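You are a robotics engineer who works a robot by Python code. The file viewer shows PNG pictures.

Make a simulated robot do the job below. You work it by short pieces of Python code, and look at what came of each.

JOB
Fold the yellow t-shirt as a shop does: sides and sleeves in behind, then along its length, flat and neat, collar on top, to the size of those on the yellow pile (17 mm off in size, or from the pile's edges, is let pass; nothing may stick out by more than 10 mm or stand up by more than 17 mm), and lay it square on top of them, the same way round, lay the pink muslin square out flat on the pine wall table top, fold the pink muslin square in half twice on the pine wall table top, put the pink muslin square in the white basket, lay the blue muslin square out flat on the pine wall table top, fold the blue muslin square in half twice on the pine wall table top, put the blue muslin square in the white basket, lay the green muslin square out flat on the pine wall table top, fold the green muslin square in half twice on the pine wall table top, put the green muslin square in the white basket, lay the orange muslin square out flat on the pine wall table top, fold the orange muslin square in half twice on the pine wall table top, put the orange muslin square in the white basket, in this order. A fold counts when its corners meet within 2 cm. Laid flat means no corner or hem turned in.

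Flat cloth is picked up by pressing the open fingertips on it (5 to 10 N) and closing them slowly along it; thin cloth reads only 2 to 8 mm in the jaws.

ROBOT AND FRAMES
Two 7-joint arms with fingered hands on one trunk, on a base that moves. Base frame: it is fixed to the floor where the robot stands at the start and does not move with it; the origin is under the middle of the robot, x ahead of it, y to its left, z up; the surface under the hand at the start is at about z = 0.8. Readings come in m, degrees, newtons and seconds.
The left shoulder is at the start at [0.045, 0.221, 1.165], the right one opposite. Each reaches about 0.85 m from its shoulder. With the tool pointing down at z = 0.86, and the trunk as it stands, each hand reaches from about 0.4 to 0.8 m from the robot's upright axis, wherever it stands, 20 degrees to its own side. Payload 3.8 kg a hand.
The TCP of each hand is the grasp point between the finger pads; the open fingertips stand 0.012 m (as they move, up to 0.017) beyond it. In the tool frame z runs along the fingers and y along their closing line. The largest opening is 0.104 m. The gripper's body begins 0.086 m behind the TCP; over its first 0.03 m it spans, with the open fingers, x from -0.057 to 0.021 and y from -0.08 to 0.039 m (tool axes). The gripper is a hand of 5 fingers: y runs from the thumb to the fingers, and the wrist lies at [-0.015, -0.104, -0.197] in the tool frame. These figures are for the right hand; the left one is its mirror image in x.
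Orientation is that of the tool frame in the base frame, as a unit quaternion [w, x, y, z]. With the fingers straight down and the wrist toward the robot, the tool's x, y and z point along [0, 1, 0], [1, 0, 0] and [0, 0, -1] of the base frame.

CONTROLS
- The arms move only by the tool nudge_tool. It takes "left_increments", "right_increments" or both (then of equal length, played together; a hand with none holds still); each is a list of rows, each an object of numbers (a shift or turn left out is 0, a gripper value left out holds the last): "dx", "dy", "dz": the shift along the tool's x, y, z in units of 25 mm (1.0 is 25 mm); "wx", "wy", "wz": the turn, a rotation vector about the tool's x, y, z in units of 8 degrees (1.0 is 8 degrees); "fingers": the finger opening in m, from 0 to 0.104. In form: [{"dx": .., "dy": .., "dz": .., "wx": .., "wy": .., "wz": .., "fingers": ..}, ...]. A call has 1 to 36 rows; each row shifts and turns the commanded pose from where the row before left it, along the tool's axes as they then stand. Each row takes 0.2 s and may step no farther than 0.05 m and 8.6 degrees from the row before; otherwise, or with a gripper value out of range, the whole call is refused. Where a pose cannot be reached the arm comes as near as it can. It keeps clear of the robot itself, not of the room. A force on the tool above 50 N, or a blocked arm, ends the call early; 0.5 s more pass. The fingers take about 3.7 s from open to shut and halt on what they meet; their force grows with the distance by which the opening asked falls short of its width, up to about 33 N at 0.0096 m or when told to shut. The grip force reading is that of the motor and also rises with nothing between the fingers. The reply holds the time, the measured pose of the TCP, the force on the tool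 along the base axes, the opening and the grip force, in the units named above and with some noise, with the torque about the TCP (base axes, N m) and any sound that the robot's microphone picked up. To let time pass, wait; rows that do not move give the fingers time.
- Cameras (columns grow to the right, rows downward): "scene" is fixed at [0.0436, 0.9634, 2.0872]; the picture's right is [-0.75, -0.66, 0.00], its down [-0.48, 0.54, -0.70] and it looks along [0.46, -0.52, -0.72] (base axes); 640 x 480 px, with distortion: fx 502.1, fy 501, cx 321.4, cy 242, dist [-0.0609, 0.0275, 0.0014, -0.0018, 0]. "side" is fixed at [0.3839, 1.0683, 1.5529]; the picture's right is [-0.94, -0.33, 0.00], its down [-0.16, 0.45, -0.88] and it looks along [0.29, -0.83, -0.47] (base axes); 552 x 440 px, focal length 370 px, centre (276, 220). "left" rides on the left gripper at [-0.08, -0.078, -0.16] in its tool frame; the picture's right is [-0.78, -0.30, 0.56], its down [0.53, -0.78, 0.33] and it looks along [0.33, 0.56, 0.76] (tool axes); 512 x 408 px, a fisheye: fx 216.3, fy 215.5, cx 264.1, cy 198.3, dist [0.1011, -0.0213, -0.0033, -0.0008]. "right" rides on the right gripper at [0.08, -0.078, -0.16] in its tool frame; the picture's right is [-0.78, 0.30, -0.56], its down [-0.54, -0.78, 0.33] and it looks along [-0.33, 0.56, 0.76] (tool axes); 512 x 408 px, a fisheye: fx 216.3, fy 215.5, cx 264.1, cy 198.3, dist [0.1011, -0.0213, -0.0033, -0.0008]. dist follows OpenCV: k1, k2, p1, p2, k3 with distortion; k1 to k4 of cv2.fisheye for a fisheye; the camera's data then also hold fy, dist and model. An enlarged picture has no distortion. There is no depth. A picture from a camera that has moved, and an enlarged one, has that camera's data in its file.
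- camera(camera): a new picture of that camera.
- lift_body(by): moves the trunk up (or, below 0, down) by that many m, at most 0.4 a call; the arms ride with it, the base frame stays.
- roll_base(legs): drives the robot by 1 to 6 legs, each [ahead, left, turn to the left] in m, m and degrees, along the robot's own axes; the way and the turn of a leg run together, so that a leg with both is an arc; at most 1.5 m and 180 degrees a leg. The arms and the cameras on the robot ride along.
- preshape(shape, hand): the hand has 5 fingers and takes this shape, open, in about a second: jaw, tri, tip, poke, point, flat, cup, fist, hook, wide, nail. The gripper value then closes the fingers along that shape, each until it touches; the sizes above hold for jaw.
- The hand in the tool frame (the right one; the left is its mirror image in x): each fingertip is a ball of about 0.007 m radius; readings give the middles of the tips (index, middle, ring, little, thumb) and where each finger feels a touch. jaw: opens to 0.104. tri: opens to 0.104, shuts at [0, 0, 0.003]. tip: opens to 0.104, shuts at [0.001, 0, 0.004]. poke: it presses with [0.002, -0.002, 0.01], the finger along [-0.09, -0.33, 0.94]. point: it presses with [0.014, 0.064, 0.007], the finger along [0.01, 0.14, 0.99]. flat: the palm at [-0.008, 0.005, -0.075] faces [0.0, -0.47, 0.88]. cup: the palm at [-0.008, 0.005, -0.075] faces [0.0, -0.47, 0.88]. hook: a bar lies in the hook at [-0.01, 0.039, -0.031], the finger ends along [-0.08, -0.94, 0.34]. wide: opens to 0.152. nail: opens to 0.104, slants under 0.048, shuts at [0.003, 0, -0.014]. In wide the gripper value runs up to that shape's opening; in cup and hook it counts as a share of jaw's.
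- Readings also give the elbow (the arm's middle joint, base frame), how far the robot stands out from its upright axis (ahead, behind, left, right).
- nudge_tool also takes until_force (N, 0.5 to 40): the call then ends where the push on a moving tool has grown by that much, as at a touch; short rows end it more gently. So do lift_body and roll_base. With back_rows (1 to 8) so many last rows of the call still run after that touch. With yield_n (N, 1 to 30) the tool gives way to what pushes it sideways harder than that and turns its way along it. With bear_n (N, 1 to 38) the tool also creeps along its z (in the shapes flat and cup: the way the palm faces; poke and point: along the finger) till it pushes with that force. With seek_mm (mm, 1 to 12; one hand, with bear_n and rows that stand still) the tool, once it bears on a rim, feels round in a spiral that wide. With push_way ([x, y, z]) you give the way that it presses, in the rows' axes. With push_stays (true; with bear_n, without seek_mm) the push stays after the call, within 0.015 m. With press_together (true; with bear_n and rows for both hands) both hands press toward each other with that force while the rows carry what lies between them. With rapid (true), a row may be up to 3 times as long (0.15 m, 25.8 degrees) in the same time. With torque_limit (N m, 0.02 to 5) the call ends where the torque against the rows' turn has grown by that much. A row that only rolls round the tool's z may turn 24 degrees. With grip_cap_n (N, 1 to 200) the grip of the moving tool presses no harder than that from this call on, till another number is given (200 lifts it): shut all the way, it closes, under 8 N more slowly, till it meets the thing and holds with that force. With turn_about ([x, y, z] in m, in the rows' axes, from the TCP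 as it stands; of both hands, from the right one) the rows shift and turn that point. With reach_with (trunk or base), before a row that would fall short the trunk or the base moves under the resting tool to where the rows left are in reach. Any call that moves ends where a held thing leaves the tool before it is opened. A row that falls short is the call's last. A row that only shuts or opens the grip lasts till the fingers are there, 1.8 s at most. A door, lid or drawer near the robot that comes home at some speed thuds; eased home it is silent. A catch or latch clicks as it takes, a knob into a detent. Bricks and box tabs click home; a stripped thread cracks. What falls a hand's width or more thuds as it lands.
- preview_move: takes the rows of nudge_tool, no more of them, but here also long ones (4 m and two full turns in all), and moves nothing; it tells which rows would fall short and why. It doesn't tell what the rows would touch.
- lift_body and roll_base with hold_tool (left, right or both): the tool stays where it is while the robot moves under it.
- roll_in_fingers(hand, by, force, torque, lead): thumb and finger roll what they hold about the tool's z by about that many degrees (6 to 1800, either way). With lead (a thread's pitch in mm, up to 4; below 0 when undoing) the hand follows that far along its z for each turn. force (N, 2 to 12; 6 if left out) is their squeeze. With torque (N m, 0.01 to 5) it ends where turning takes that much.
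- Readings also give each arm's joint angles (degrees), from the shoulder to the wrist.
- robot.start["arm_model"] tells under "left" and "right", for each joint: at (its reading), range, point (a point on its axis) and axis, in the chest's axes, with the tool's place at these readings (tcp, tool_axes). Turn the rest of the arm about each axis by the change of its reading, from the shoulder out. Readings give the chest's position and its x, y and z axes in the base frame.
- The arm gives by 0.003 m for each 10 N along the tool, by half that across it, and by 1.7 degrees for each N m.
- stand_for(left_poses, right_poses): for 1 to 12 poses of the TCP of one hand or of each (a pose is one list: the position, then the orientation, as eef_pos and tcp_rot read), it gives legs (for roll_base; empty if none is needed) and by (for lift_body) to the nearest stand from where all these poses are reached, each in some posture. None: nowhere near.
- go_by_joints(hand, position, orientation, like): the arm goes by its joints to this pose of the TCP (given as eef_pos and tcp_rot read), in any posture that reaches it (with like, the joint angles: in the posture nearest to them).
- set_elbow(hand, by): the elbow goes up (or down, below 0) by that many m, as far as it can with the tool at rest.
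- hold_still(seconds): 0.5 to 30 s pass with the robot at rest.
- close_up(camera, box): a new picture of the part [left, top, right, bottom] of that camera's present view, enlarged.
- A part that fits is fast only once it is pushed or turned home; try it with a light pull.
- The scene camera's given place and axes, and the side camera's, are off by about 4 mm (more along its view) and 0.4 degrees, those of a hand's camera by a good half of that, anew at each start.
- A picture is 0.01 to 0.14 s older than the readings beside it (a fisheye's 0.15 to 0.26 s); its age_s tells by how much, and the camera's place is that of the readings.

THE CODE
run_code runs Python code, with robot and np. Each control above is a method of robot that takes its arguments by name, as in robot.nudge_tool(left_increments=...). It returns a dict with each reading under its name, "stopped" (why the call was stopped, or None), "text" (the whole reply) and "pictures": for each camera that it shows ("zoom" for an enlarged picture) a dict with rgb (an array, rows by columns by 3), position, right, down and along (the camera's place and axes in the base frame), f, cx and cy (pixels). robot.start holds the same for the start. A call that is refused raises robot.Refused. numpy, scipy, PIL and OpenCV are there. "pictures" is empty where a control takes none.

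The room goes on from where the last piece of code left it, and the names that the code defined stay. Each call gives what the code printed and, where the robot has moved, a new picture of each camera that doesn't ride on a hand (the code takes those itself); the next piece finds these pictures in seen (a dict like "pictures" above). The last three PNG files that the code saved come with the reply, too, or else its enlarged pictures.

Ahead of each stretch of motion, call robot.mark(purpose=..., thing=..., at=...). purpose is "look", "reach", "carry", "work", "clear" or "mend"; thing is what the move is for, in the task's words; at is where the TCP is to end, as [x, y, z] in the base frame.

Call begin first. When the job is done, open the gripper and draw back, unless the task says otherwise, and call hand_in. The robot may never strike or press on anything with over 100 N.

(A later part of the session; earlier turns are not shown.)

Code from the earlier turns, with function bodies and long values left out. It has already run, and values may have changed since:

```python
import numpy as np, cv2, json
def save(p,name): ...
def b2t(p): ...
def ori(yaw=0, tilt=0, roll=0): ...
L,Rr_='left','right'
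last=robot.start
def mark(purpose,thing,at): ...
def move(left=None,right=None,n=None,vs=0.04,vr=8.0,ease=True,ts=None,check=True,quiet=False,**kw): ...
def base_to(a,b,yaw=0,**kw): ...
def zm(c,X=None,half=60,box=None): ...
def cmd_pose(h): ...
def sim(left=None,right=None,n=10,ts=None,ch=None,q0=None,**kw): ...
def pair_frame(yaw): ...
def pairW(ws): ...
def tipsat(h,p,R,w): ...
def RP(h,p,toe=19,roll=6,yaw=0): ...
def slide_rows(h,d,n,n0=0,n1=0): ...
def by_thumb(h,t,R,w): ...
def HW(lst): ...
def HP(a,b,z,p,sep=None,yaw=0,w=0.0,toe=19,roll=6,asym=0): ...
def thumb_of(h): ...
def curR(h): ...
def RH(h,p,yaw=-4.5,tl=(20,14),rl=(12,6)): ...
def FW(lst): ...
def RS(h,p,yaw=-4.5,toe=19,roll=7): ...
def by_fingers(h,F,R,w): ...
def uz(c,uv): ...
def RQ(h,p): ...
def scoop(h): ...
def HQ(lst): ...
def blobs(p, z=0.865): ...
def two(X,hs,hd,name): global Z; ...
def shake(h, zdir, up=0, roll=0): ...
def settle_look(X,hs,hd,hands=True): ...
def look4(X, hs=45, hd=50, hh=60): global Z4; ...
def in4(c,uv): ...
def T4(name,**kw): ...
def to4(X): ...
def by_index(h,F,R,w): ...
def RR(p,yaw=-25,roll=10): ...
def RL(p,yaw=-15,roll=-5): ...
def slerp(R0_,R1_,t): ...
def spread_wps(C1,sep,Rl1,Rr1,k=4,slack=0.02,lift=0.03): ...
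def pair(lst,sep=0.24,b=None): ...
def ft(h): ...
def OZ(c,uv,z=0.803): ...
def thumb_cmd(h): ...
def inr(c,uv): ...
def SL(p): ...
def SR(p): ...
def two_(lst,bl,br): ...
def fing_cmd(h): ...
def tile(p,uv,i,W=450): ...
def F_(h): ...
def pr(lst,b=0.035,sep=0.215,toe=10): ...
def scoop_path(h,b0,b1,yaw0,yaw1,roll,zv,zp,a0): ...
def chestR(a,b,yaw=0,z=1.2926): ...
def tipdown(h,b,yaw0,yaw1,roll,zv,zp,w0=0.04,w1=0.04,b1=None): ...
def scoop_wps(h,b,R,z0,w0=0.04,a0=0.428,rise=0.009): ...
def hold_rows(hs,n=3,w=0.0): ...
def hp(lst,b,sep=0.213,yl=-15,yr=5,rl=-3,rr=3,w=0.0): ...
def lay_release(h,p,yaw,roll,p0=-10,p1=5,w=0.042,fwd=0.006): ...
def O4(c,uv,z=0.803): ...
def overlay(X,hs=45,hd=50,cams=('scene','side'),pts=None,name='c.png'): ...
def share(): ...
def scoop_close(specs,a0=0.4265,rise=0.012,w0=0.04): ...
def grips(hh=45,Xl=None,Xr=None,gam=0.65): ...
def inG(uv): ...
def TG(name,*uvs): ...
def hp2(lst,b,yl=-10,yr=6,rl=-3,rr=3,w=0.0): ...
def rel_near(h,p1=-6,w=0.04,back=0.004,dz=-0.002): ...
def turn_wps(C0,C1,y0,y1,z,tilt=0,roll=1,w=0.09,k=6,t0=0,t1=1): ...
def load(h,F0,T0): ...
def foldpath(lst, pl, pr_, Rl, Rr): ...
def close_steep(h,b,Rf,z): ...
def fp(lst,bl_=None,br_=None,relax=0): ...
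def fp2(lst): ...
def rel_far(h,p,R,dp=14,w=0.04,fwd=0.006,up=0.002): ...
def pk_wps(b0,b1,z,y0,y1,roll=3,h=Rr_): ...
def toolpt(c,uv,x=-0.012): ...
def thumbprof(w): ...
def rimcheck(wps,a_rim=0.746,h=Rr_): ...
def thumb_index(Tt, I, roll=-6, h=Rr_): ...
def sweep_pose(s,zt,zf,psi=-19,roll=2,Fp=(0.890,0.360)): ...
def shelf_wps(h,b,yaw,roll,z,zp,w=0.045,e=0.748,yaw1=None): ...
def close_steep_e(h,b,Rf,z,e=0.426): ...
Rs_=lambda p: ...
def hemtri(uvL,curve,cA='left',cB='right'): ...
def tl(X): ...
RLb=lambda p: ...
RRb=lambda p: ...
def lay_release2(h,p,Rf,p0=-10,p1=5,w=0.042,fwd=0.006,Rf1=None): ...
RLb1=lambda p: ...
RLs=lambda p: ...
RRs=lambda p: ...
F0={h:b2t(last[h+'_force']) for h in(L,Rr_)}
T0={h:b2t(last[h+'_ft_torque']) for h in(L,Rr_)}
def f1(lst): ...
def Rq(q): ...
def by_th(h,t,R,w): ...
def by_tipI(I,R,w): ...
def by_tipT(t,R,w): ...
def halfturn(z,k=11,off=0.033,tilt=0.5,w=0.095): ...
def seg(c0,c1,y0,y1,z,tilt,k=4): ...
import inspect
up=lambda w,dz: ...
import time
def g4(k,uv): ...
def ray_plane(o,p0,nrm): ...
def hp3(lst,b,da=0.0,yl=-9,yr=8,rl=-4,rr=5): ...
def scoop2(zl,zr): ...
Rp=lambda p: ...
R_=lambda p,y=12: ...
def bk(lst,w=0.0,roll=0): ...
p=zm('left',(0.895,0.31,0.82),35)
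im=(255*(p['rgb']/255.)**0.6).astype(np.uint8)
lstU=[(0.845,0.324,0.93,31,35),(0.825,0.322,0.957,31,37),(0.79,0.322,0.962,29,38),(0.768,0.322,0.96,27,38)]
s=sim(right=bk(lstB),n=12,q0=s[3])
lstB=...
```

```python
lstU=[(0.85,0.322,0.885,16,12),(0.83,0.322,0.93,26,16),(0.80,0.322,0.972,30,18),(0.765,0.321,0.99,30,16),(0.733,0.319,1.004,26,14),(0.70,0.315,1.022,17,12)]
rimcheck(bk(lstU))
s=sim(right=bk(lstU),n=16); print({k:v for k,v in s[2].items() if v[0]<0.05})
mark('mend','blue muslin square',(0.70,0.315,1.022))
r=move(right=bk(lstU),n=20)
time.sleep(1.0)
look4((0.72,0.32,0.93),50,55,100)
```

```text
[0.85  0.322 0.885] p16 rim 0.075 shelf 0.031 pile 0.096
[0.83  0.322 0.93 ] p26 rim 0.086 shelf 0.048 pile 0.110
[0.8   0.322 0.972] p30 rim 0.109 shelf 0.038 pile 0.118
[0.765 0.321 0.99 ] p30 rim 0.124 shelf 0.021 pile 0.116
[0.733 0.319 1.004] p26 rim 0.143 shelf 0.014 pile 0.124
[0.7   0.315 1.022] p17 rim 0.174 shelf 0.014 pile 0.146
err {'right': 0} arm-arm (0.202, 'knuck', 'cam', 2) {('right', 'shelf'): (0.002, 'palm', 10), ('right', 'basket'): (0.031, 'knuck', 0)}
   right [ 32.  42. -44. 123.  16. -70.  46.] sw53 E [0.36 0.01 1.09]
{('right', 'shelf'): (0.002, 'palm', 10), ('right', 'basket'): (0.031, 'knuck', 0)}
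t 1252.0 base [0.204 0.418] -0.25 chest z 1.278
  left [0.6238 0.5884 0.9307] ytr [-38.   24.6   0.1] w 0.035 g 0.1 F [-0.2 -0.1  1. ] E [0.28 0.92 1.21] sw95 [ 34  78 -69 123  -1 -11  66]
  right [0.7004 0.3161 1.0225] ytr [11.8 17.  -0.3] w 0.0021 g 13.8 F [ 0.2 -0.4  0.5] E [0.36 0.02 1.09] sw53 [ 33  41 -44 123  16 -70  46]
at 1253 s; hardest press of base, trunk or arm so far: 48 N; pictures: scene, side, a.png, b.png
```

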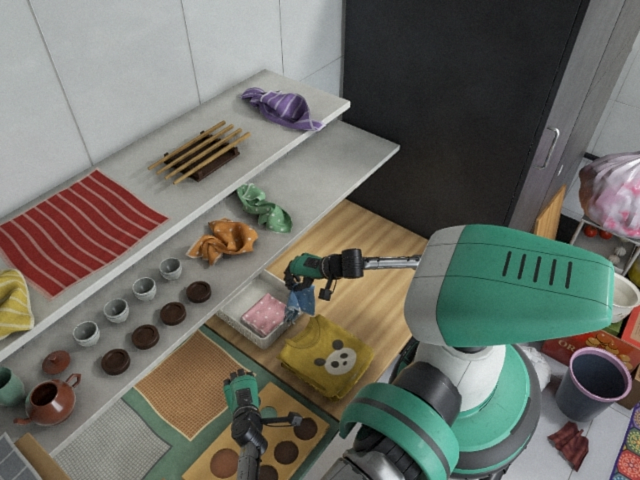

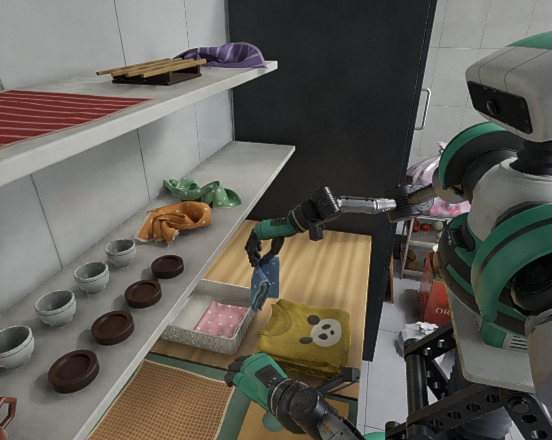

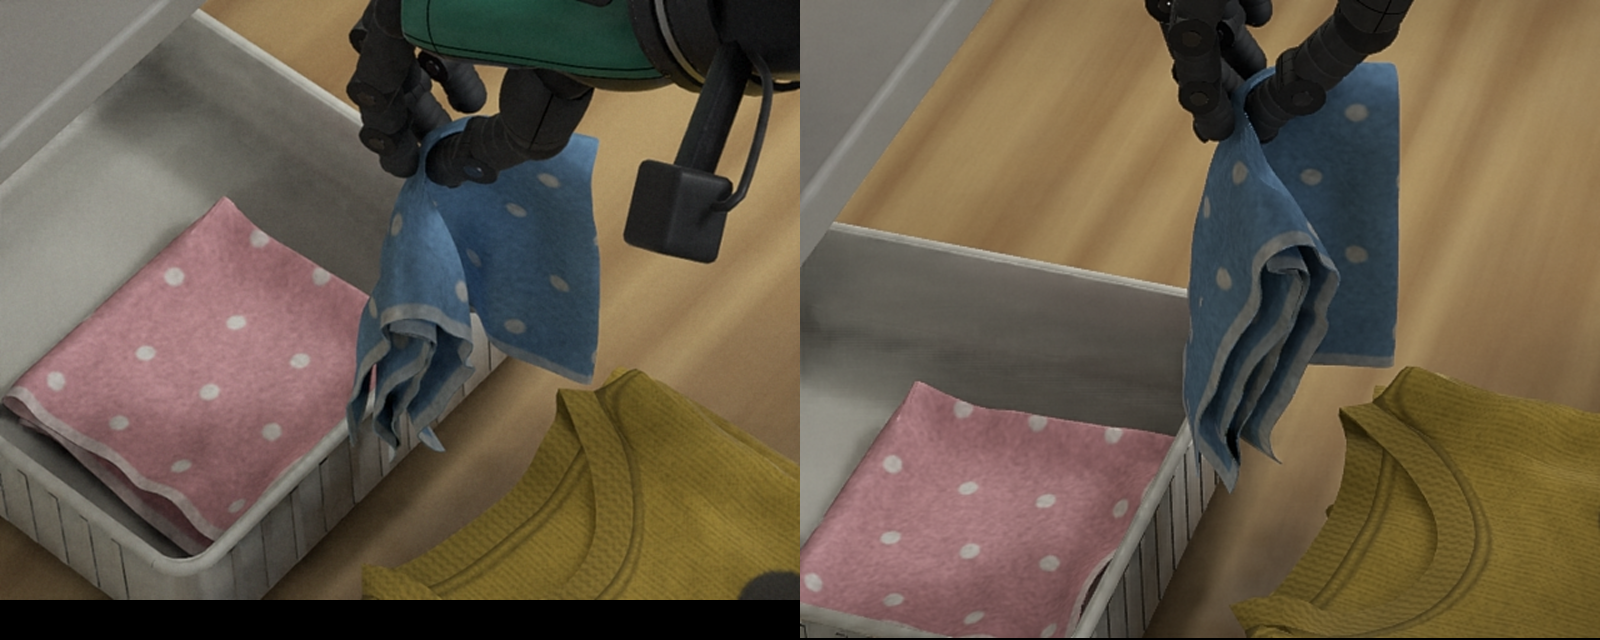

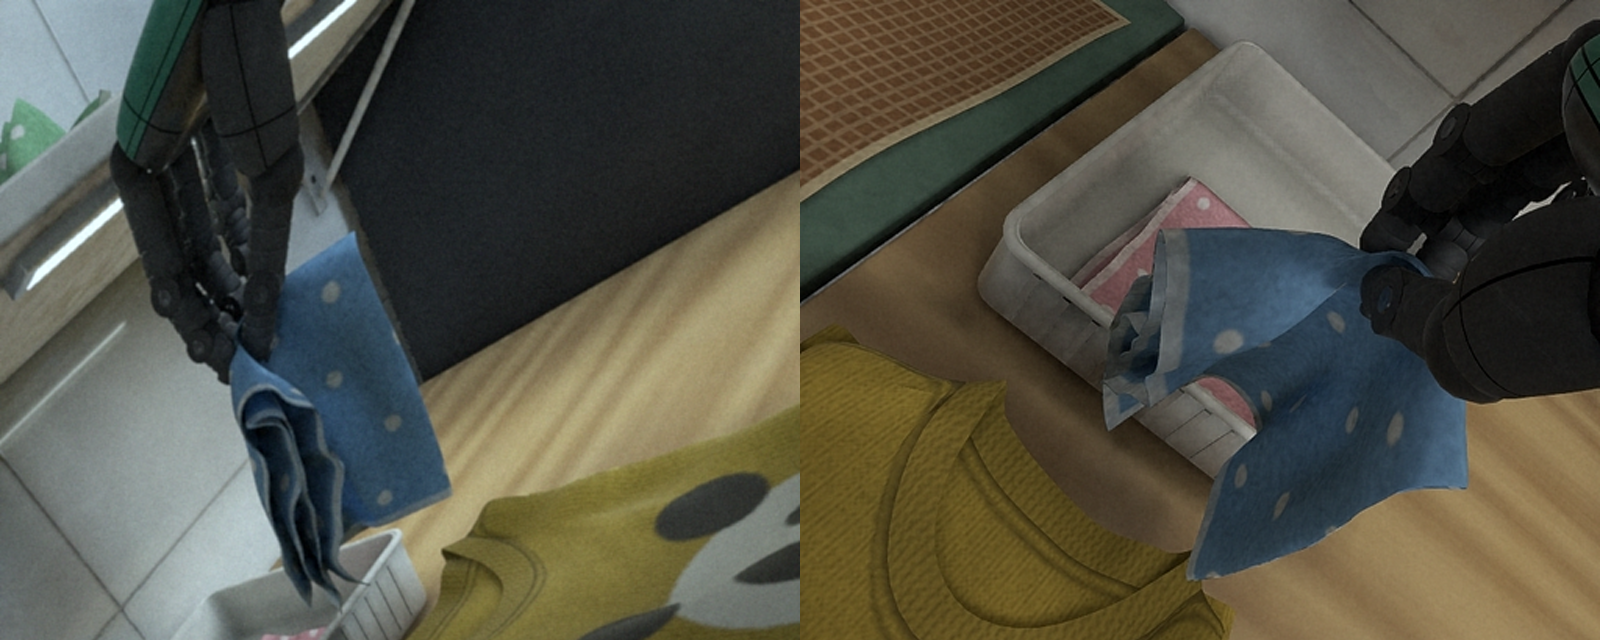

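```python
mark('mend','blue muslin square',(0.66,0.055,0.95))
r=base_to(-0.045,0.135)
lstT=[(0.56,0.05,0.995,16,24),(0.645,0.055,0.957,14,34),(0.655,0.055,0.942,14,36),(0.635,0.055,0.932,14,36),(0.605,0.055,0.925,14,35),(0.575,0.055,0.912,16,33),(0.545,0.055,0.893,20,30)]
s=sim(right=bk(lstT),n=20); print({k:v for k,v in s[2].items() if v[0]<0.06})
```

```text
t 1256.1 base [-0.036  0.128] -0.25 chest z 1.278
  left [0.3818 0.3011 0.93  ] ytr [-38.3  24.6  -0. ] w 0.035 g 0.0 F [-0.3  0.1  0.7] E [0.04 0.63 1.21] sw95 [ 34  78 -69 123  -1 -11  66]
  right [0.4575 0.0282 1.0221] ytr [11.6 16.9 -0.2] w 0.0021 g 13.9 F [ 0.4 -0.2  0.5] E [ 0.12 -0.27  1.09] sw53 [ 33  41 -44 123  16 -71  46]
err {'right': 0.0001} arm-arm (0.217, 'palm', 'cam', 19) {}
   right [ 35.  31. -50.  87.  32. -33.  15.] sw53 E [ 0.14 -0.23  1.07]
{}
at 1257 s; hardest press of base, trunk or arm so far: 48 N; pictures: scene, side
```

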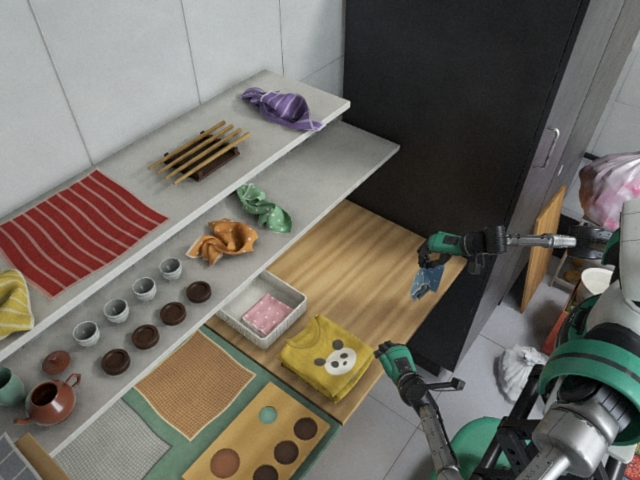

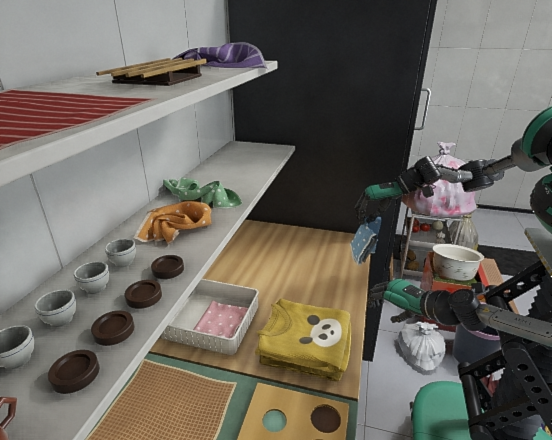

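```python
lstT=[(0.415,0.04,0.975,13,24),(0.376,0.055,0.91,9,32),(0.376,0.055,0.86,6,33),(0.405,0.055,0.838,3,29),(0.45,0.055,0.833,-3,20)]
s=sim(right=bk(lstT),n=20); print({k:v for k,v in s[2].items() if v[0]<0.06})
mark('mend','blue muslin square',(0.575,0.055,0.83))
r=move(right=bk(lstT),n=22)
time.sleep(0.5)
look4((0.43,0.055,0.80),45,50,100)
```

```text
err {'right': 0} arm-arm (0.17, 'palm', 'cam', 19) {}
   right [ 33.  30. -55.  94.  25. -60.  32.] sw52 E [ 0.13 -0.22  1.06]
{('right', 'table'): (0.057, 'knuck', 19)}
t 1262.7 base [-0.036  0.128] -0.25 chest z 1.278
  left [0.3813 0.3003 0.9304] ytr [-38.3  24.7   0.1] w 0.035 g 0.1 F [-0.2  0.1  0.7] E [0.04 0.63 1.21] sw95 [ 34  78 -69 123  -1 -11  66]
  right [0.4492 0.0541 0.8333] ytr [20.  -3.  -0.2] w 0.0021 g 13.7 F [-0.  -0.3  0.6] E [ 0.13 -0.22  1.06] sw51 [ 33  30 -55  94  25 -60  32]
at 1264 s; hardest press of base, trunk or arm so far: 48 N; pictures: scene, side, a.png, b.png
```

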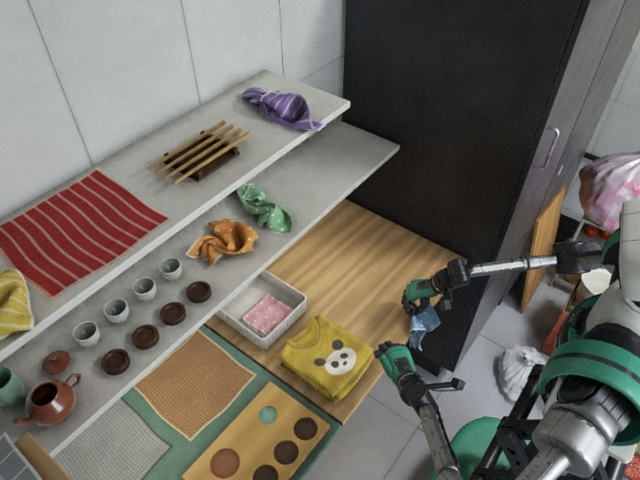

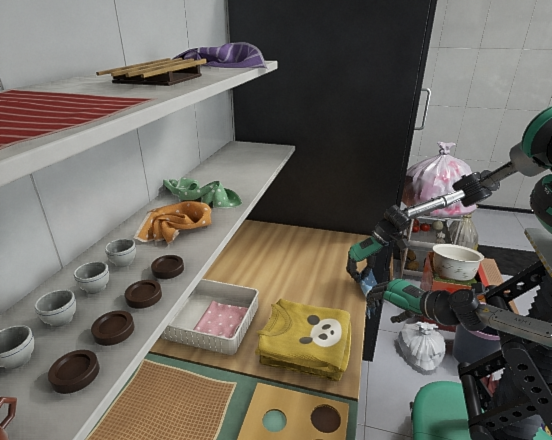

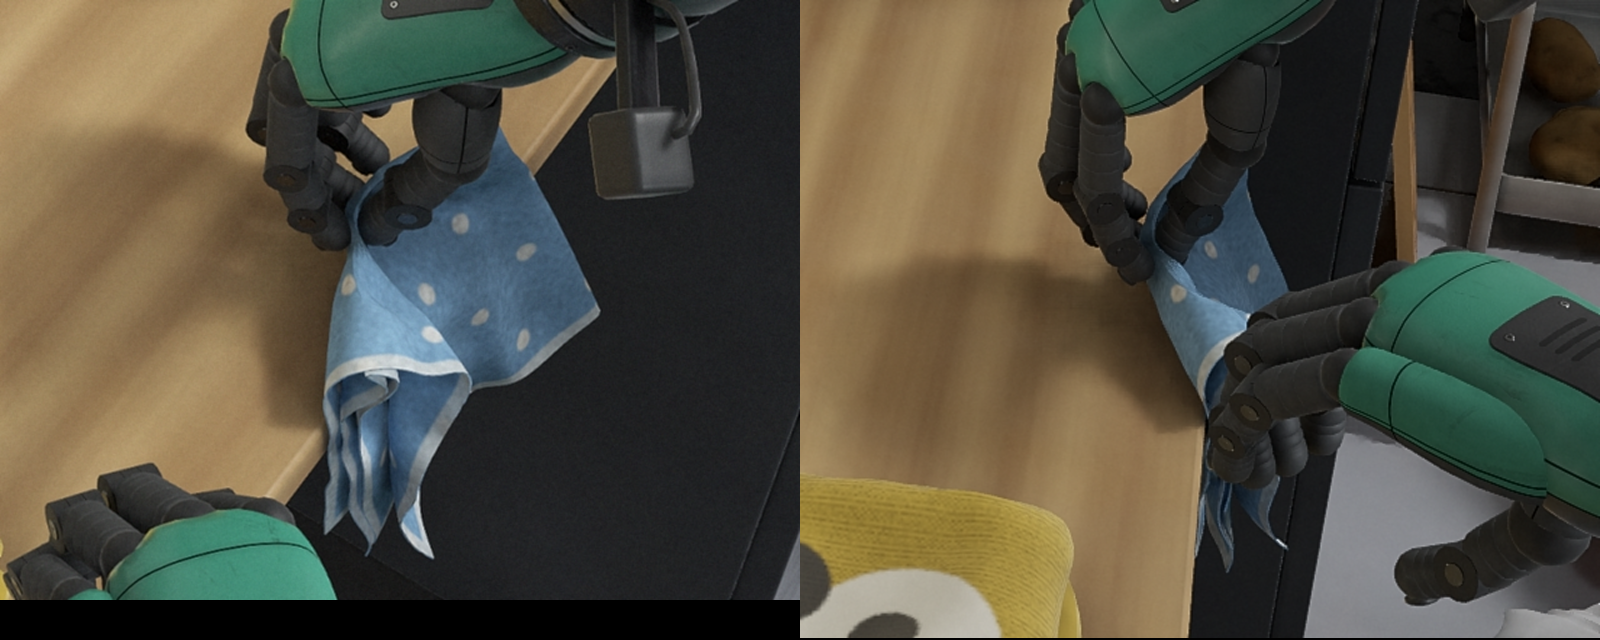

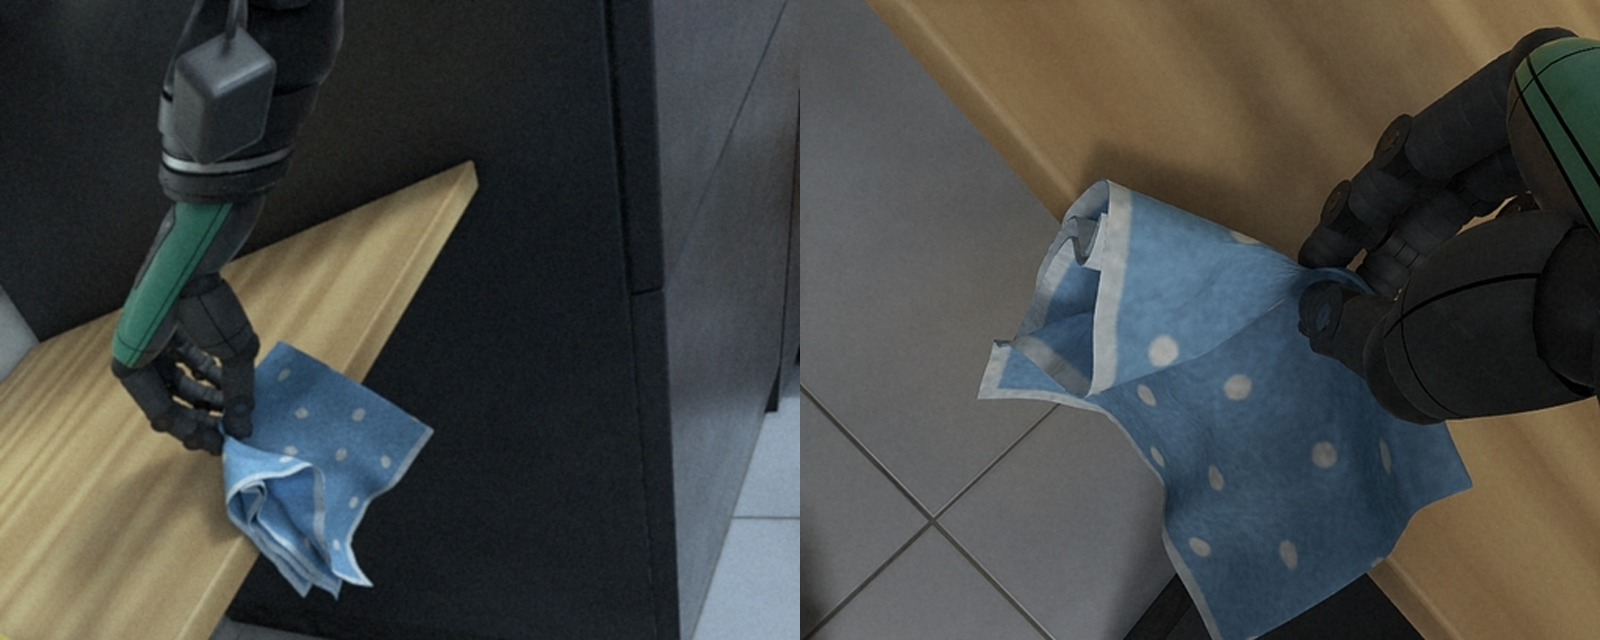

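```python
lstT=[(0.50,0.055,0.829,-6,12),(0.545,0.055,0.827,-8,7),(0.58,0.055,0.827,-8,5)]
s=sim(right=bk(lstT),n=10); print({k:v for k,v in s[2].items() if v[0]<0.06})
r=move(right=bk(lstT),n=16)
time.sleep(0.5)
look4((0.53,0.055,0.81),42,46,100)
```

```text
err {'right': 0} arm-arm (0.157, 'knuck', 'cam', 3) {}
   right [ 52.   7. -52.  47.  27. -56.  29.] sw45 E [ 0.22 -0.11  1.1 ]
{('right', 'table'): (0.048, 'knuck', 6)}
t 1267.3 base [-0.036  0.128] -0.25 chest z 1.278
  left [0.3812 0.3004 0.9304] ytr [-38.3  24.7   0.1] w 0.035 g 0.1 F [-0.3  0.1  0.8] E [0.04 0.63 1.21] sw95 [ 34  78 -69 123  -1 -11  66]
  right [0.5794 0.055  0.8265] ytr [ 4.8 -7.9  0.4] w 0.0018 g 14.0 F [-0.  -0.3  0.3] E [ 0.21 -0.11  1.1 ] sw44 [ 51   7 -51  48  26 -56  29]
at 1267 s; hardest press of base, trunk or arm so far: 48 N; pictures: scene, side, a.png, b.png
```

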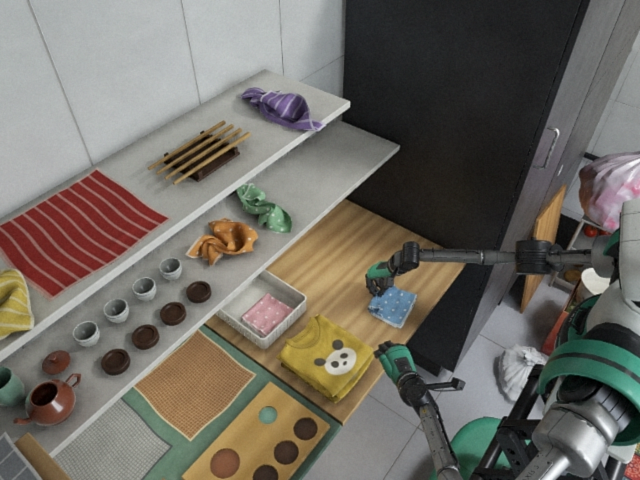

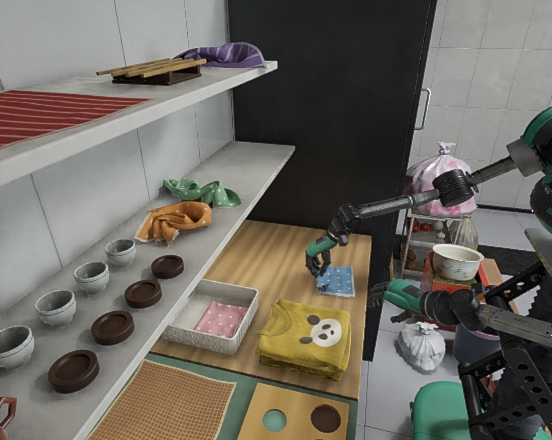

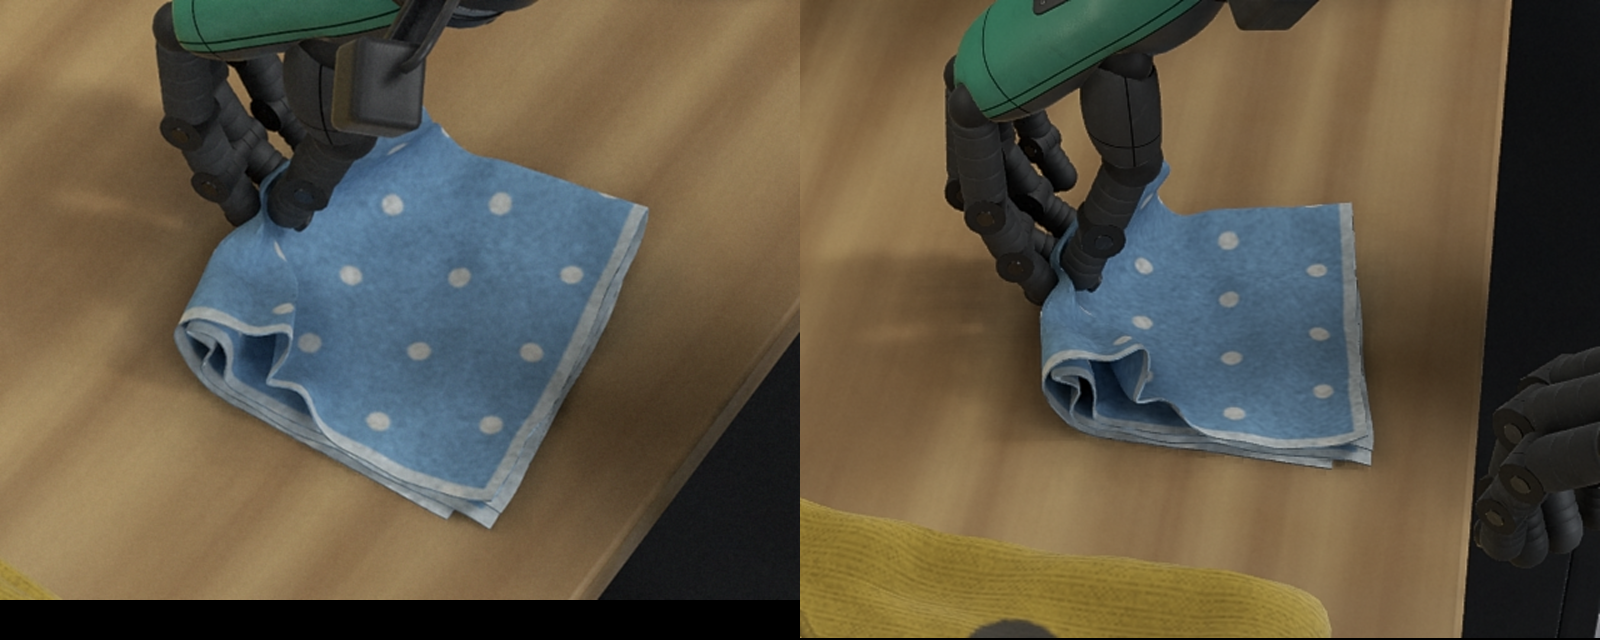

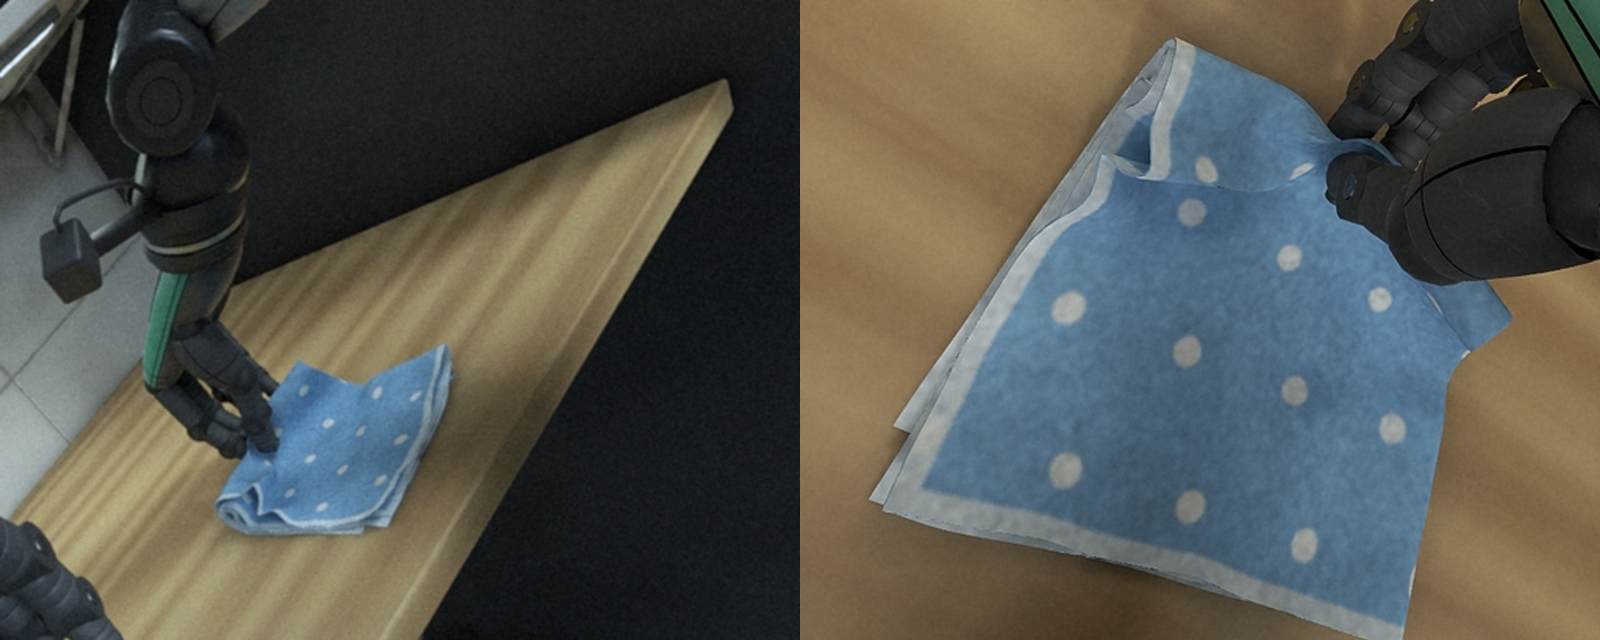

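```python
p,R=cmd_pose(Rr_)
Wrel=rel_far(Rr_,p,R,dp=16,w=0.045,fwd=0.012,up=0.002)
pw,Rw,ww=Wrel[-1]
Wrel+= [(pw+np.array([0.004,0,0.03]),Rw,0.05)]
mark('clear','blue muslin square',Wrel[-1][0])
r=move(right=Wrel,n=12,ease=False,ts=[0.25,0.55,0.75,1])
time.sleep(0.5)
look4((0.54,0.055,0.81),42,46,100)
```

```text
t 1270.2 base [-0.036  0.128] -0.25 chest z 1.278
  left [0.3811 0.3003 0.9305] ytr [-38.3  24.7   0.1] w 0.035 g 0.0 F [-0.3  0.   0.8] E [0.04 0.63 1.21] sw95 [ 34  78 -69 123  -1 -11  66]
  right [0.6172 0.0564 0.8635] ytr [ 4.8  8.  -1.2] w 0.0486 g 0.0 F [ 0.2 -0.4  0.5] E [ 0.21 -0.13  1.09] sw47 [ 50  11 -54  57  14 -48  40]
at 1270 s; hardest press of base, trunk or arm so far: 48 N; pictures: scene, side, a.png, b.png
```

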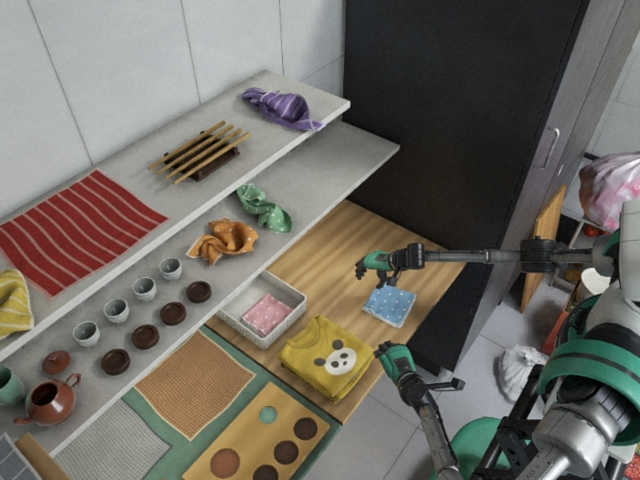

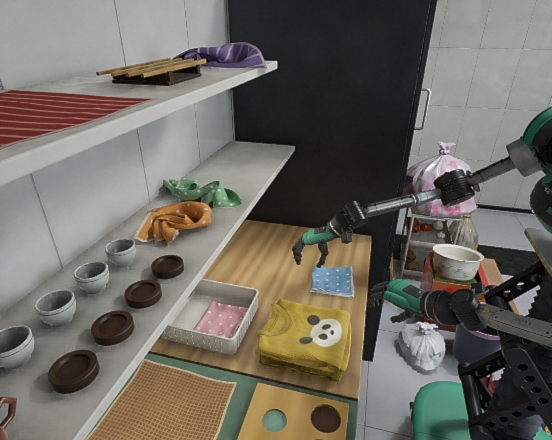

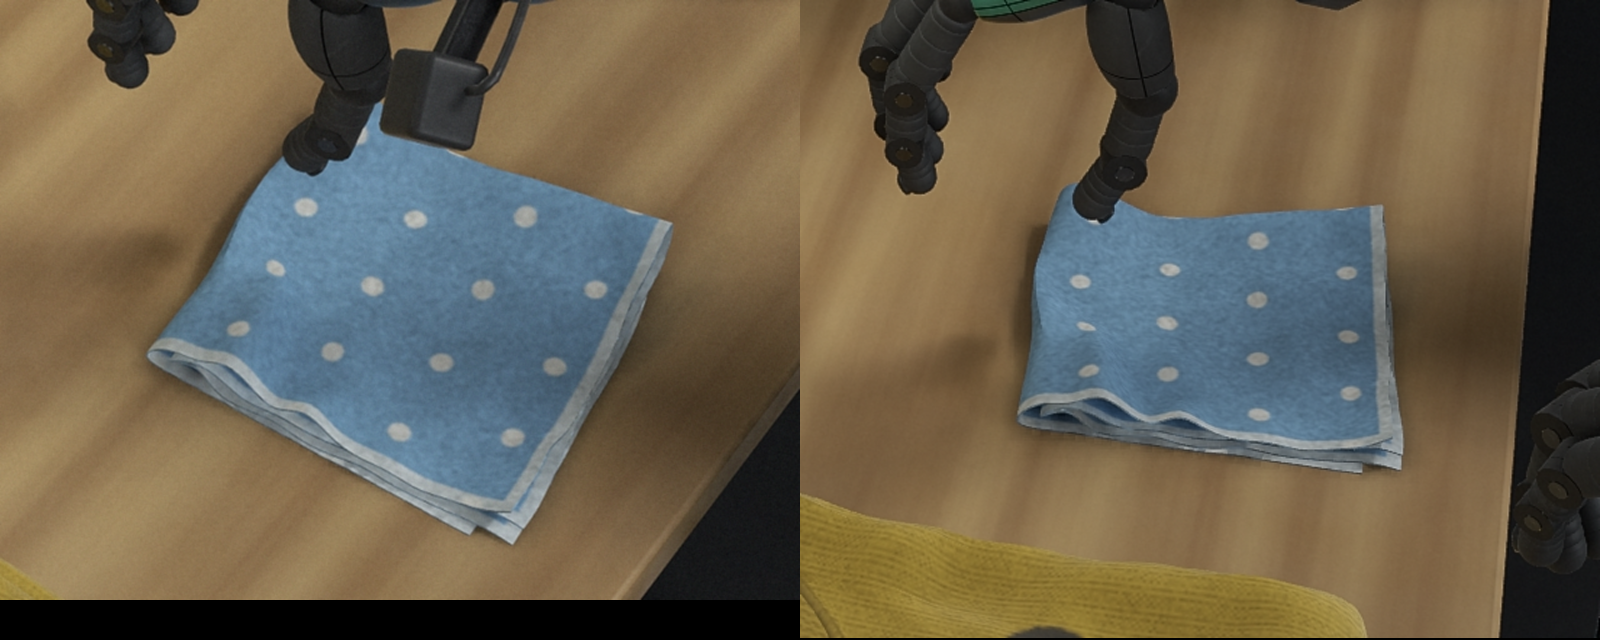

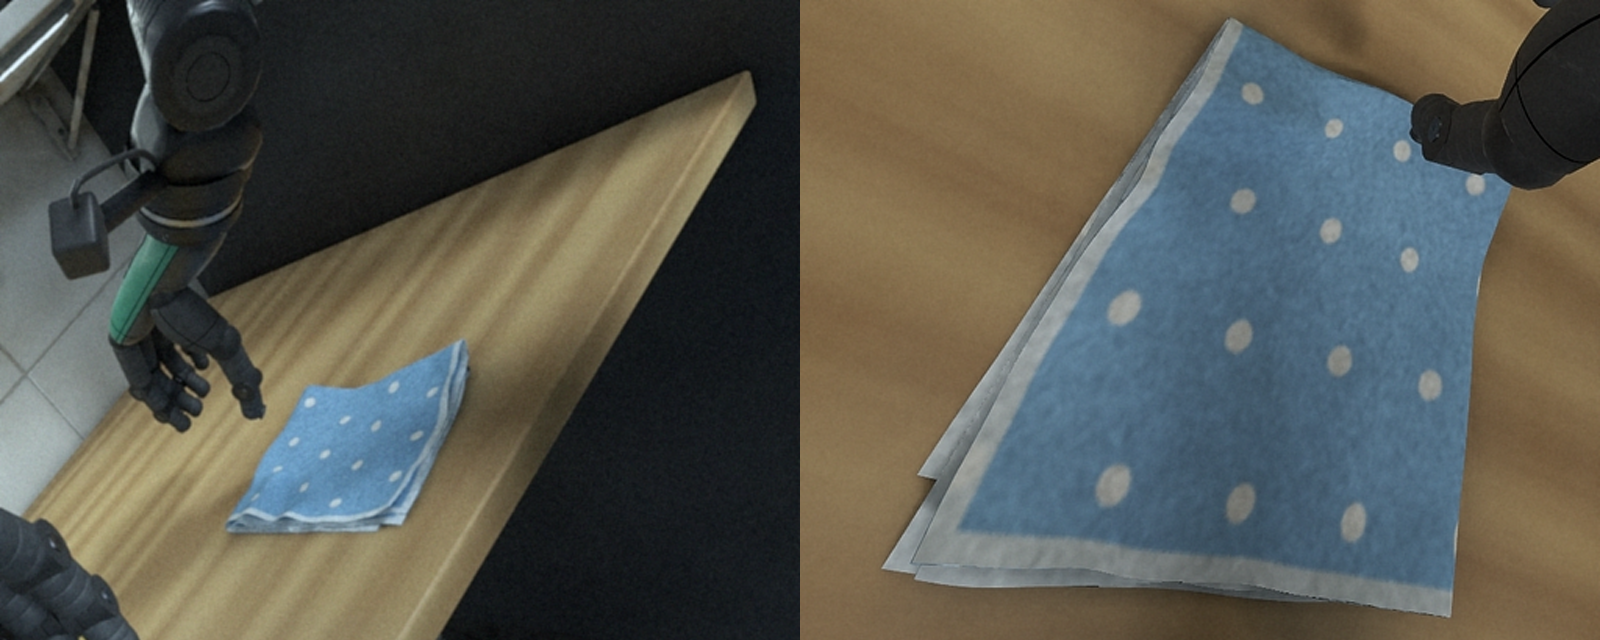

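```python
P={}
for nm,kw in (('bottom',dict(scene=(470,534),side=(1361,472),right=(917,475),left=(378,532))),('2nd',dict(scene=(513,545),side=(1401,469),right=(882,571),left=(403,525))),('3rd',dict(scene=(524,529),side=(1402,456),right=(915,579))),('top',dict(scene=(511,511),side=(1391,441),right=(912,563))),
  ('nearR top',dict(scene=(672,223),side=(1382,205),right=(1451,617),left=(464,340))),('foldL',dict(scene=(148,355),side=(1017,413),right=(1231,17),left=(227,525)))):
    P[nm]=T4(nm,**kw)
ks=['bottom','2nd','3rd','top']
for i in range(4):
    for j in range(i+1,4): print(ks[i],ks[j],np.linalg.norm(P[ks[i]]-P[ks[j]]).round(4))
T4('foldR',side=(1068,185),left=(306,385)); T4('nearR low',left=(468,368),scene=(668,248))
```

```text
bottom [0.4759 0.1145 0.7997] [array([3.1, 2. ]), array([2.7, 1.6]), array([ 6. , -5.2]), array([-1.9, -0.4])]
2nd [0.4625 0.1091 0.7998] [array([4. , 1.1]), array([2.4, 1.4]), array([ 5.5, -7.2]), array([-1.7, -0.3])]
3rd [0.463  0.1036 0.8025] [array([1.8, 0.4]), array([ 2. , -0.7]), array([ 2.7, -7.5])]
top [0.4673 0.107  0.8117] [array([1.5, 1.9]), array([ 2.5, -1.6]), array([ 4.4, -9.3])]
nearR top [ 0.4828 -0.0239  0.8191] [array([ 3.9, -0.3]), array([1. , 0.8]), array([-1.8, -5.8]), array([-0.8, -0.8])]
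foldL [0.5995 0.1197 0.804 ] [array([ 2.5, -2.7]), array([1.4, 2. ]), array([2.1, 2.3]), array([-2.1,  1.6])]
bottom 2nd 0.0144
bottom 3rd 0.017
bottom top 0.0166
2nd 3rd 0.0061
2nd top 0.013
3rd top 0.0107
foldR [ 0.6045 -0.013   0.8156] [array([ 0.4, -1.9]), array([0.1, 0.9])]
nearR low [ 0.4866 -0.0254  0.7989] [array([ 1.9, -2.4]), array([-5.4,  2.7])]
at 1270 s; hardest press of base, trunk or arm so far: 48 N; pictures: none, as the robot has not moved
```

```python
Rd=ori(8,-8,2)
Wr=[by_fingers(Rr_,(0.58,0.05,0.852),ori(7,-2,1),0.046),by_fingers(Rr_,(0.52,0.045,0.836),Rd,0.045),by_fingers(Rr_,(0.512,0.045,0.818),Rd,0.045)]
mark('reach','blue muslin square',Wr[-1][0])
r=move(right=Wr,n=9,quiet=True)
F0[Rr_]=b2t(last['right_force']); T0[Rr_]=b2t(last['right_ft_torque'])
r=move(right=[by_fingers(Rr_,(0.512,0.045,0.8085),Rd,0.045)],n=3)
fr=load(Rr_,F0[Rr_],T0[Rr_])[0]
if 1.0<fr<9:
    zc=0.8085 if fr>2.5 else 0.8078
    mark('work','blue muslin square',(0.44,0.048,0.815))
    r=move(right=[by_fingers(Rr_,(0.469,0.05,zc),ori(3,-8,2),0.045)],n=7)
    load(Rr_,F0[Rr_],T0[Rr_])
look4((0.50,0.055,0.81),42,46,100)
```

```text
t 1273.3 base [-0.036  0.128] -0.25 chest z 1.278
  left [0.3811 0.3004 0.9305] ytr [-38.3  24.7   0.1] w 0.035 g 0.1 F [-0.5 -0.1  0.7] E [0.04 0.63 1.21] sw95 [ 34  78 -69 123  -1 -11  66]
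  right [0.4847 0.041  0.8178] ytr [ 8.1 -7.9  1.9] w 0.0455 g 0.1 F [ 0.5 -0.3  3.6] E [ 0.15 -0.19  1.06] sw49 [ 37  24 -53  81  26 -63  37]
right Fz 3.0 load at tool x,y [-0.009  0.025]
t 1275.2 base [-0.036  0.128] -0.25 chest z 1.278
  left [0.381  0.3004 0.9305] ytr [-38.3  24.7   0.1] w 0.035 g 0.1 F [-0.4 -0.1  0.6] E [0.04 0.63 1.21] sw95 [ 34  78 -69 123  -1 -11  66]
  right [0.4398 0.0474 0.8181] ytr [ 3.2 -7.7  2. ] w 0.0451 g 0.1 F [ 0.7 -0.3  2.1] E [ 0.13 -0.21  1.05] sw47 [ 31  27 -53  92  19 -68  48]
right Fz 1.5 load at tool x,y [0.006 0.054]
at 1275 s; hardest press of base, trunk or arm so far: 48 N; pictures: scene, side, a.png, b.png
```

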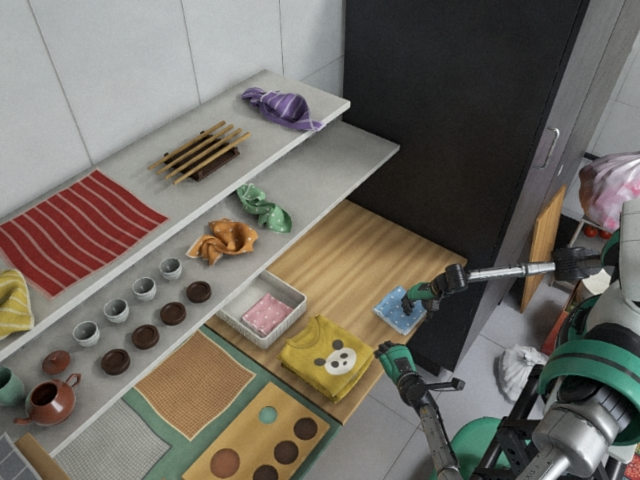

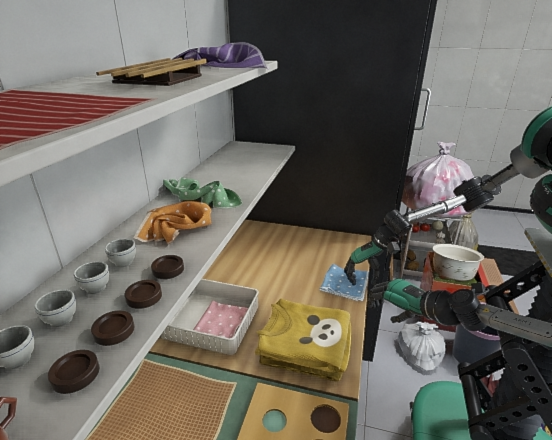

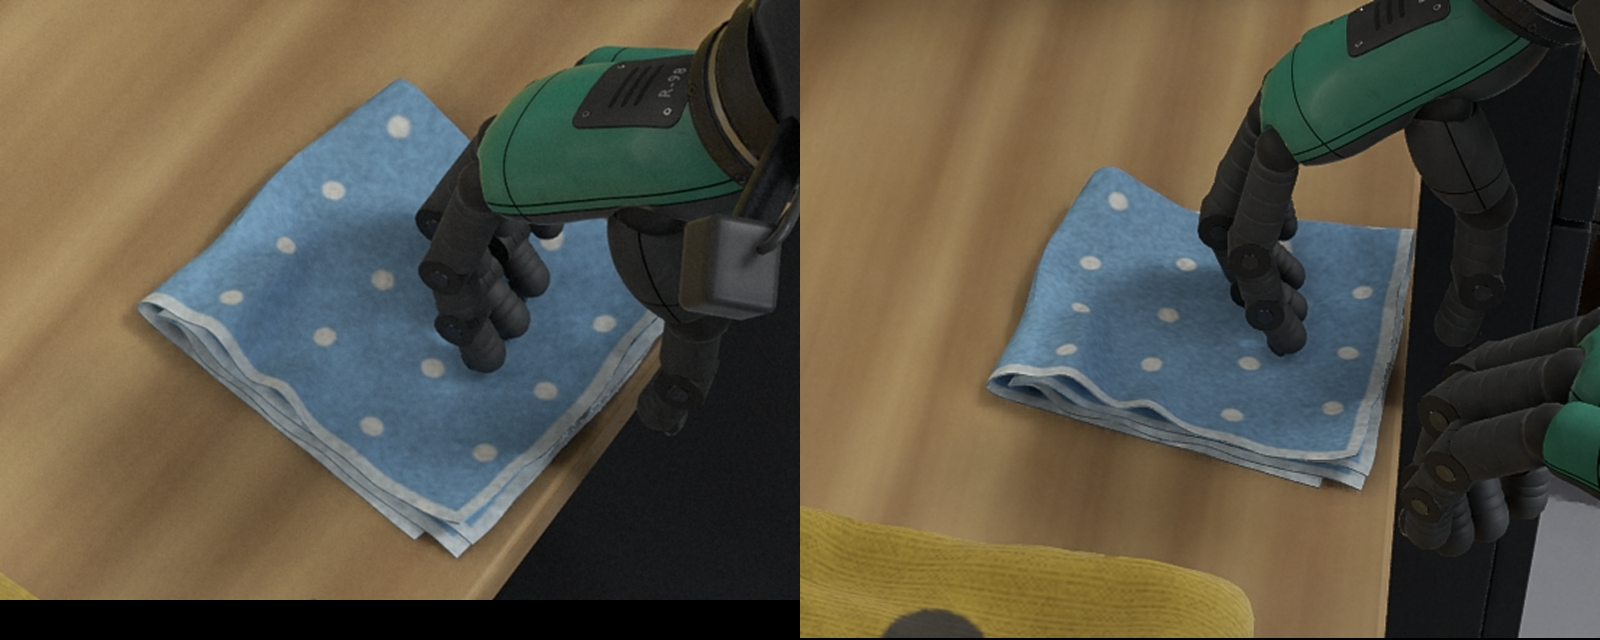

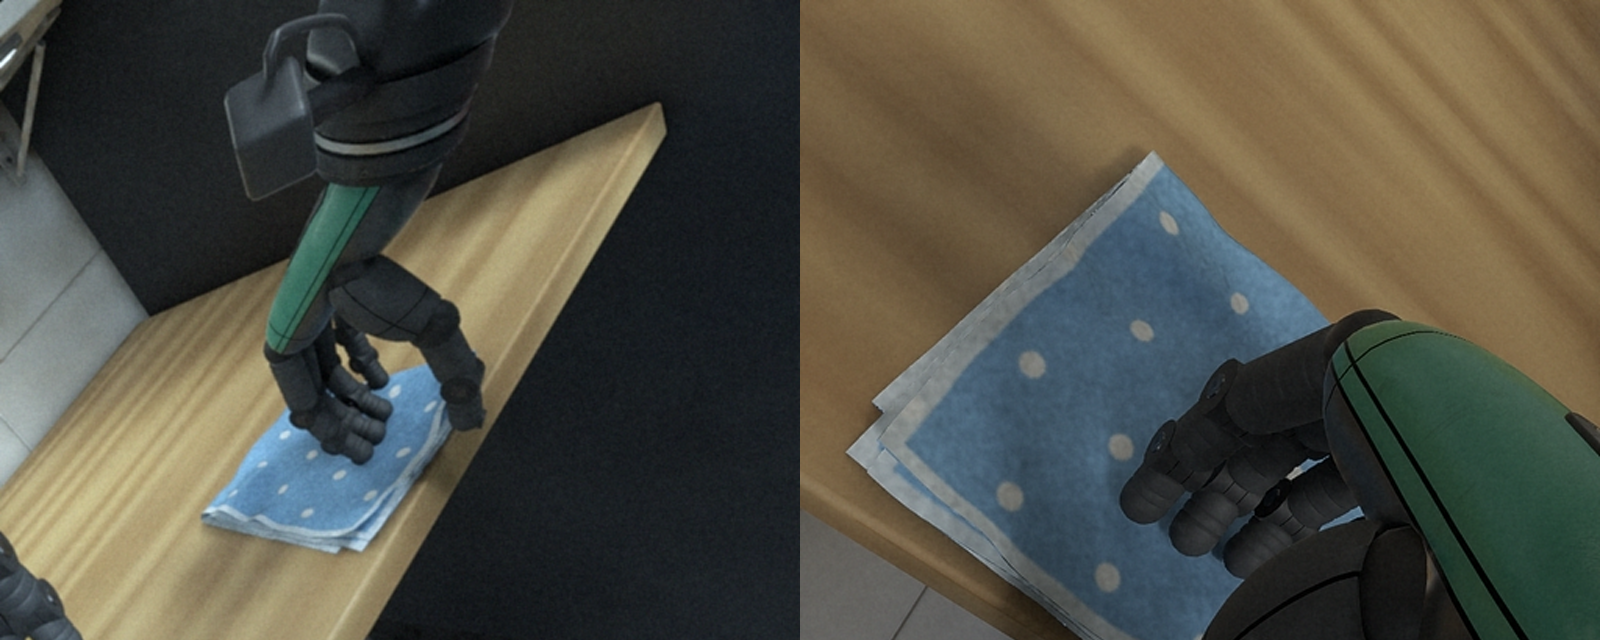

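```python
for nm,kw in (('bottom',dict(scene=(417,540),side=(1319,487))),('2nd',dict(scene=(458,557),side=(1362,489))),('3rd',dict(scene=(470,544),side=(1366,477))),('top',dict(scene=(459,522),side=(1357,458))),('foldL',dict(scene=(138,304),side=(985,382))),('foldR',dict(scene=(402,79),side=(1108,166)))):
    P[nm]=T4(nm,**kw)
O4('side',(1414,229),0.817); O4('side',(1408,290),0.803); O4('side',(1395,360),0.803); O4('side',(1290,221),0.808)
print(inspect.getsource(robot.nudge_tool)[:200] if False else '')
```

```text
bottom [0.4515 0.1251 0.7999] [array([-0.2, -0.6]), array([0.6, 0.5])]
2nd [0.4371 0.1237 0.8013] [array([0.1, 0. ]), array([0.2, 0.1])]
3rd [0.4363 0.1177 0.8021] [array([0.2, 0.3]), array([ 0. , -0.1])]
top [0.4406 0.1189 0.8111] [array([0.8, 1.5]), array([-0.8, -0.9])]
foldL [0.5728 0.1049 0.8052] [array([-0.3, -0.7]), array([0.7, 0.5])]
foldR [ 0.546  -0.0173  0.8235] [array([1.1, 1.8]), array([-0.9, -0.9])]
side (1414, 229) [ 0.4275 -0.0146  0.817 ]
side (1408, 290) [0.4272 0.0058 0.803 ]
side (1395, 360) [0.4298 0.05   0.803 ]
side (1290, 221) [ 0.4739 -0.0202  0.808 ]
at 1275 s; hardest press of base, trunk or arm so far: 48 N; pictures: none, as the robot has not moved
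```

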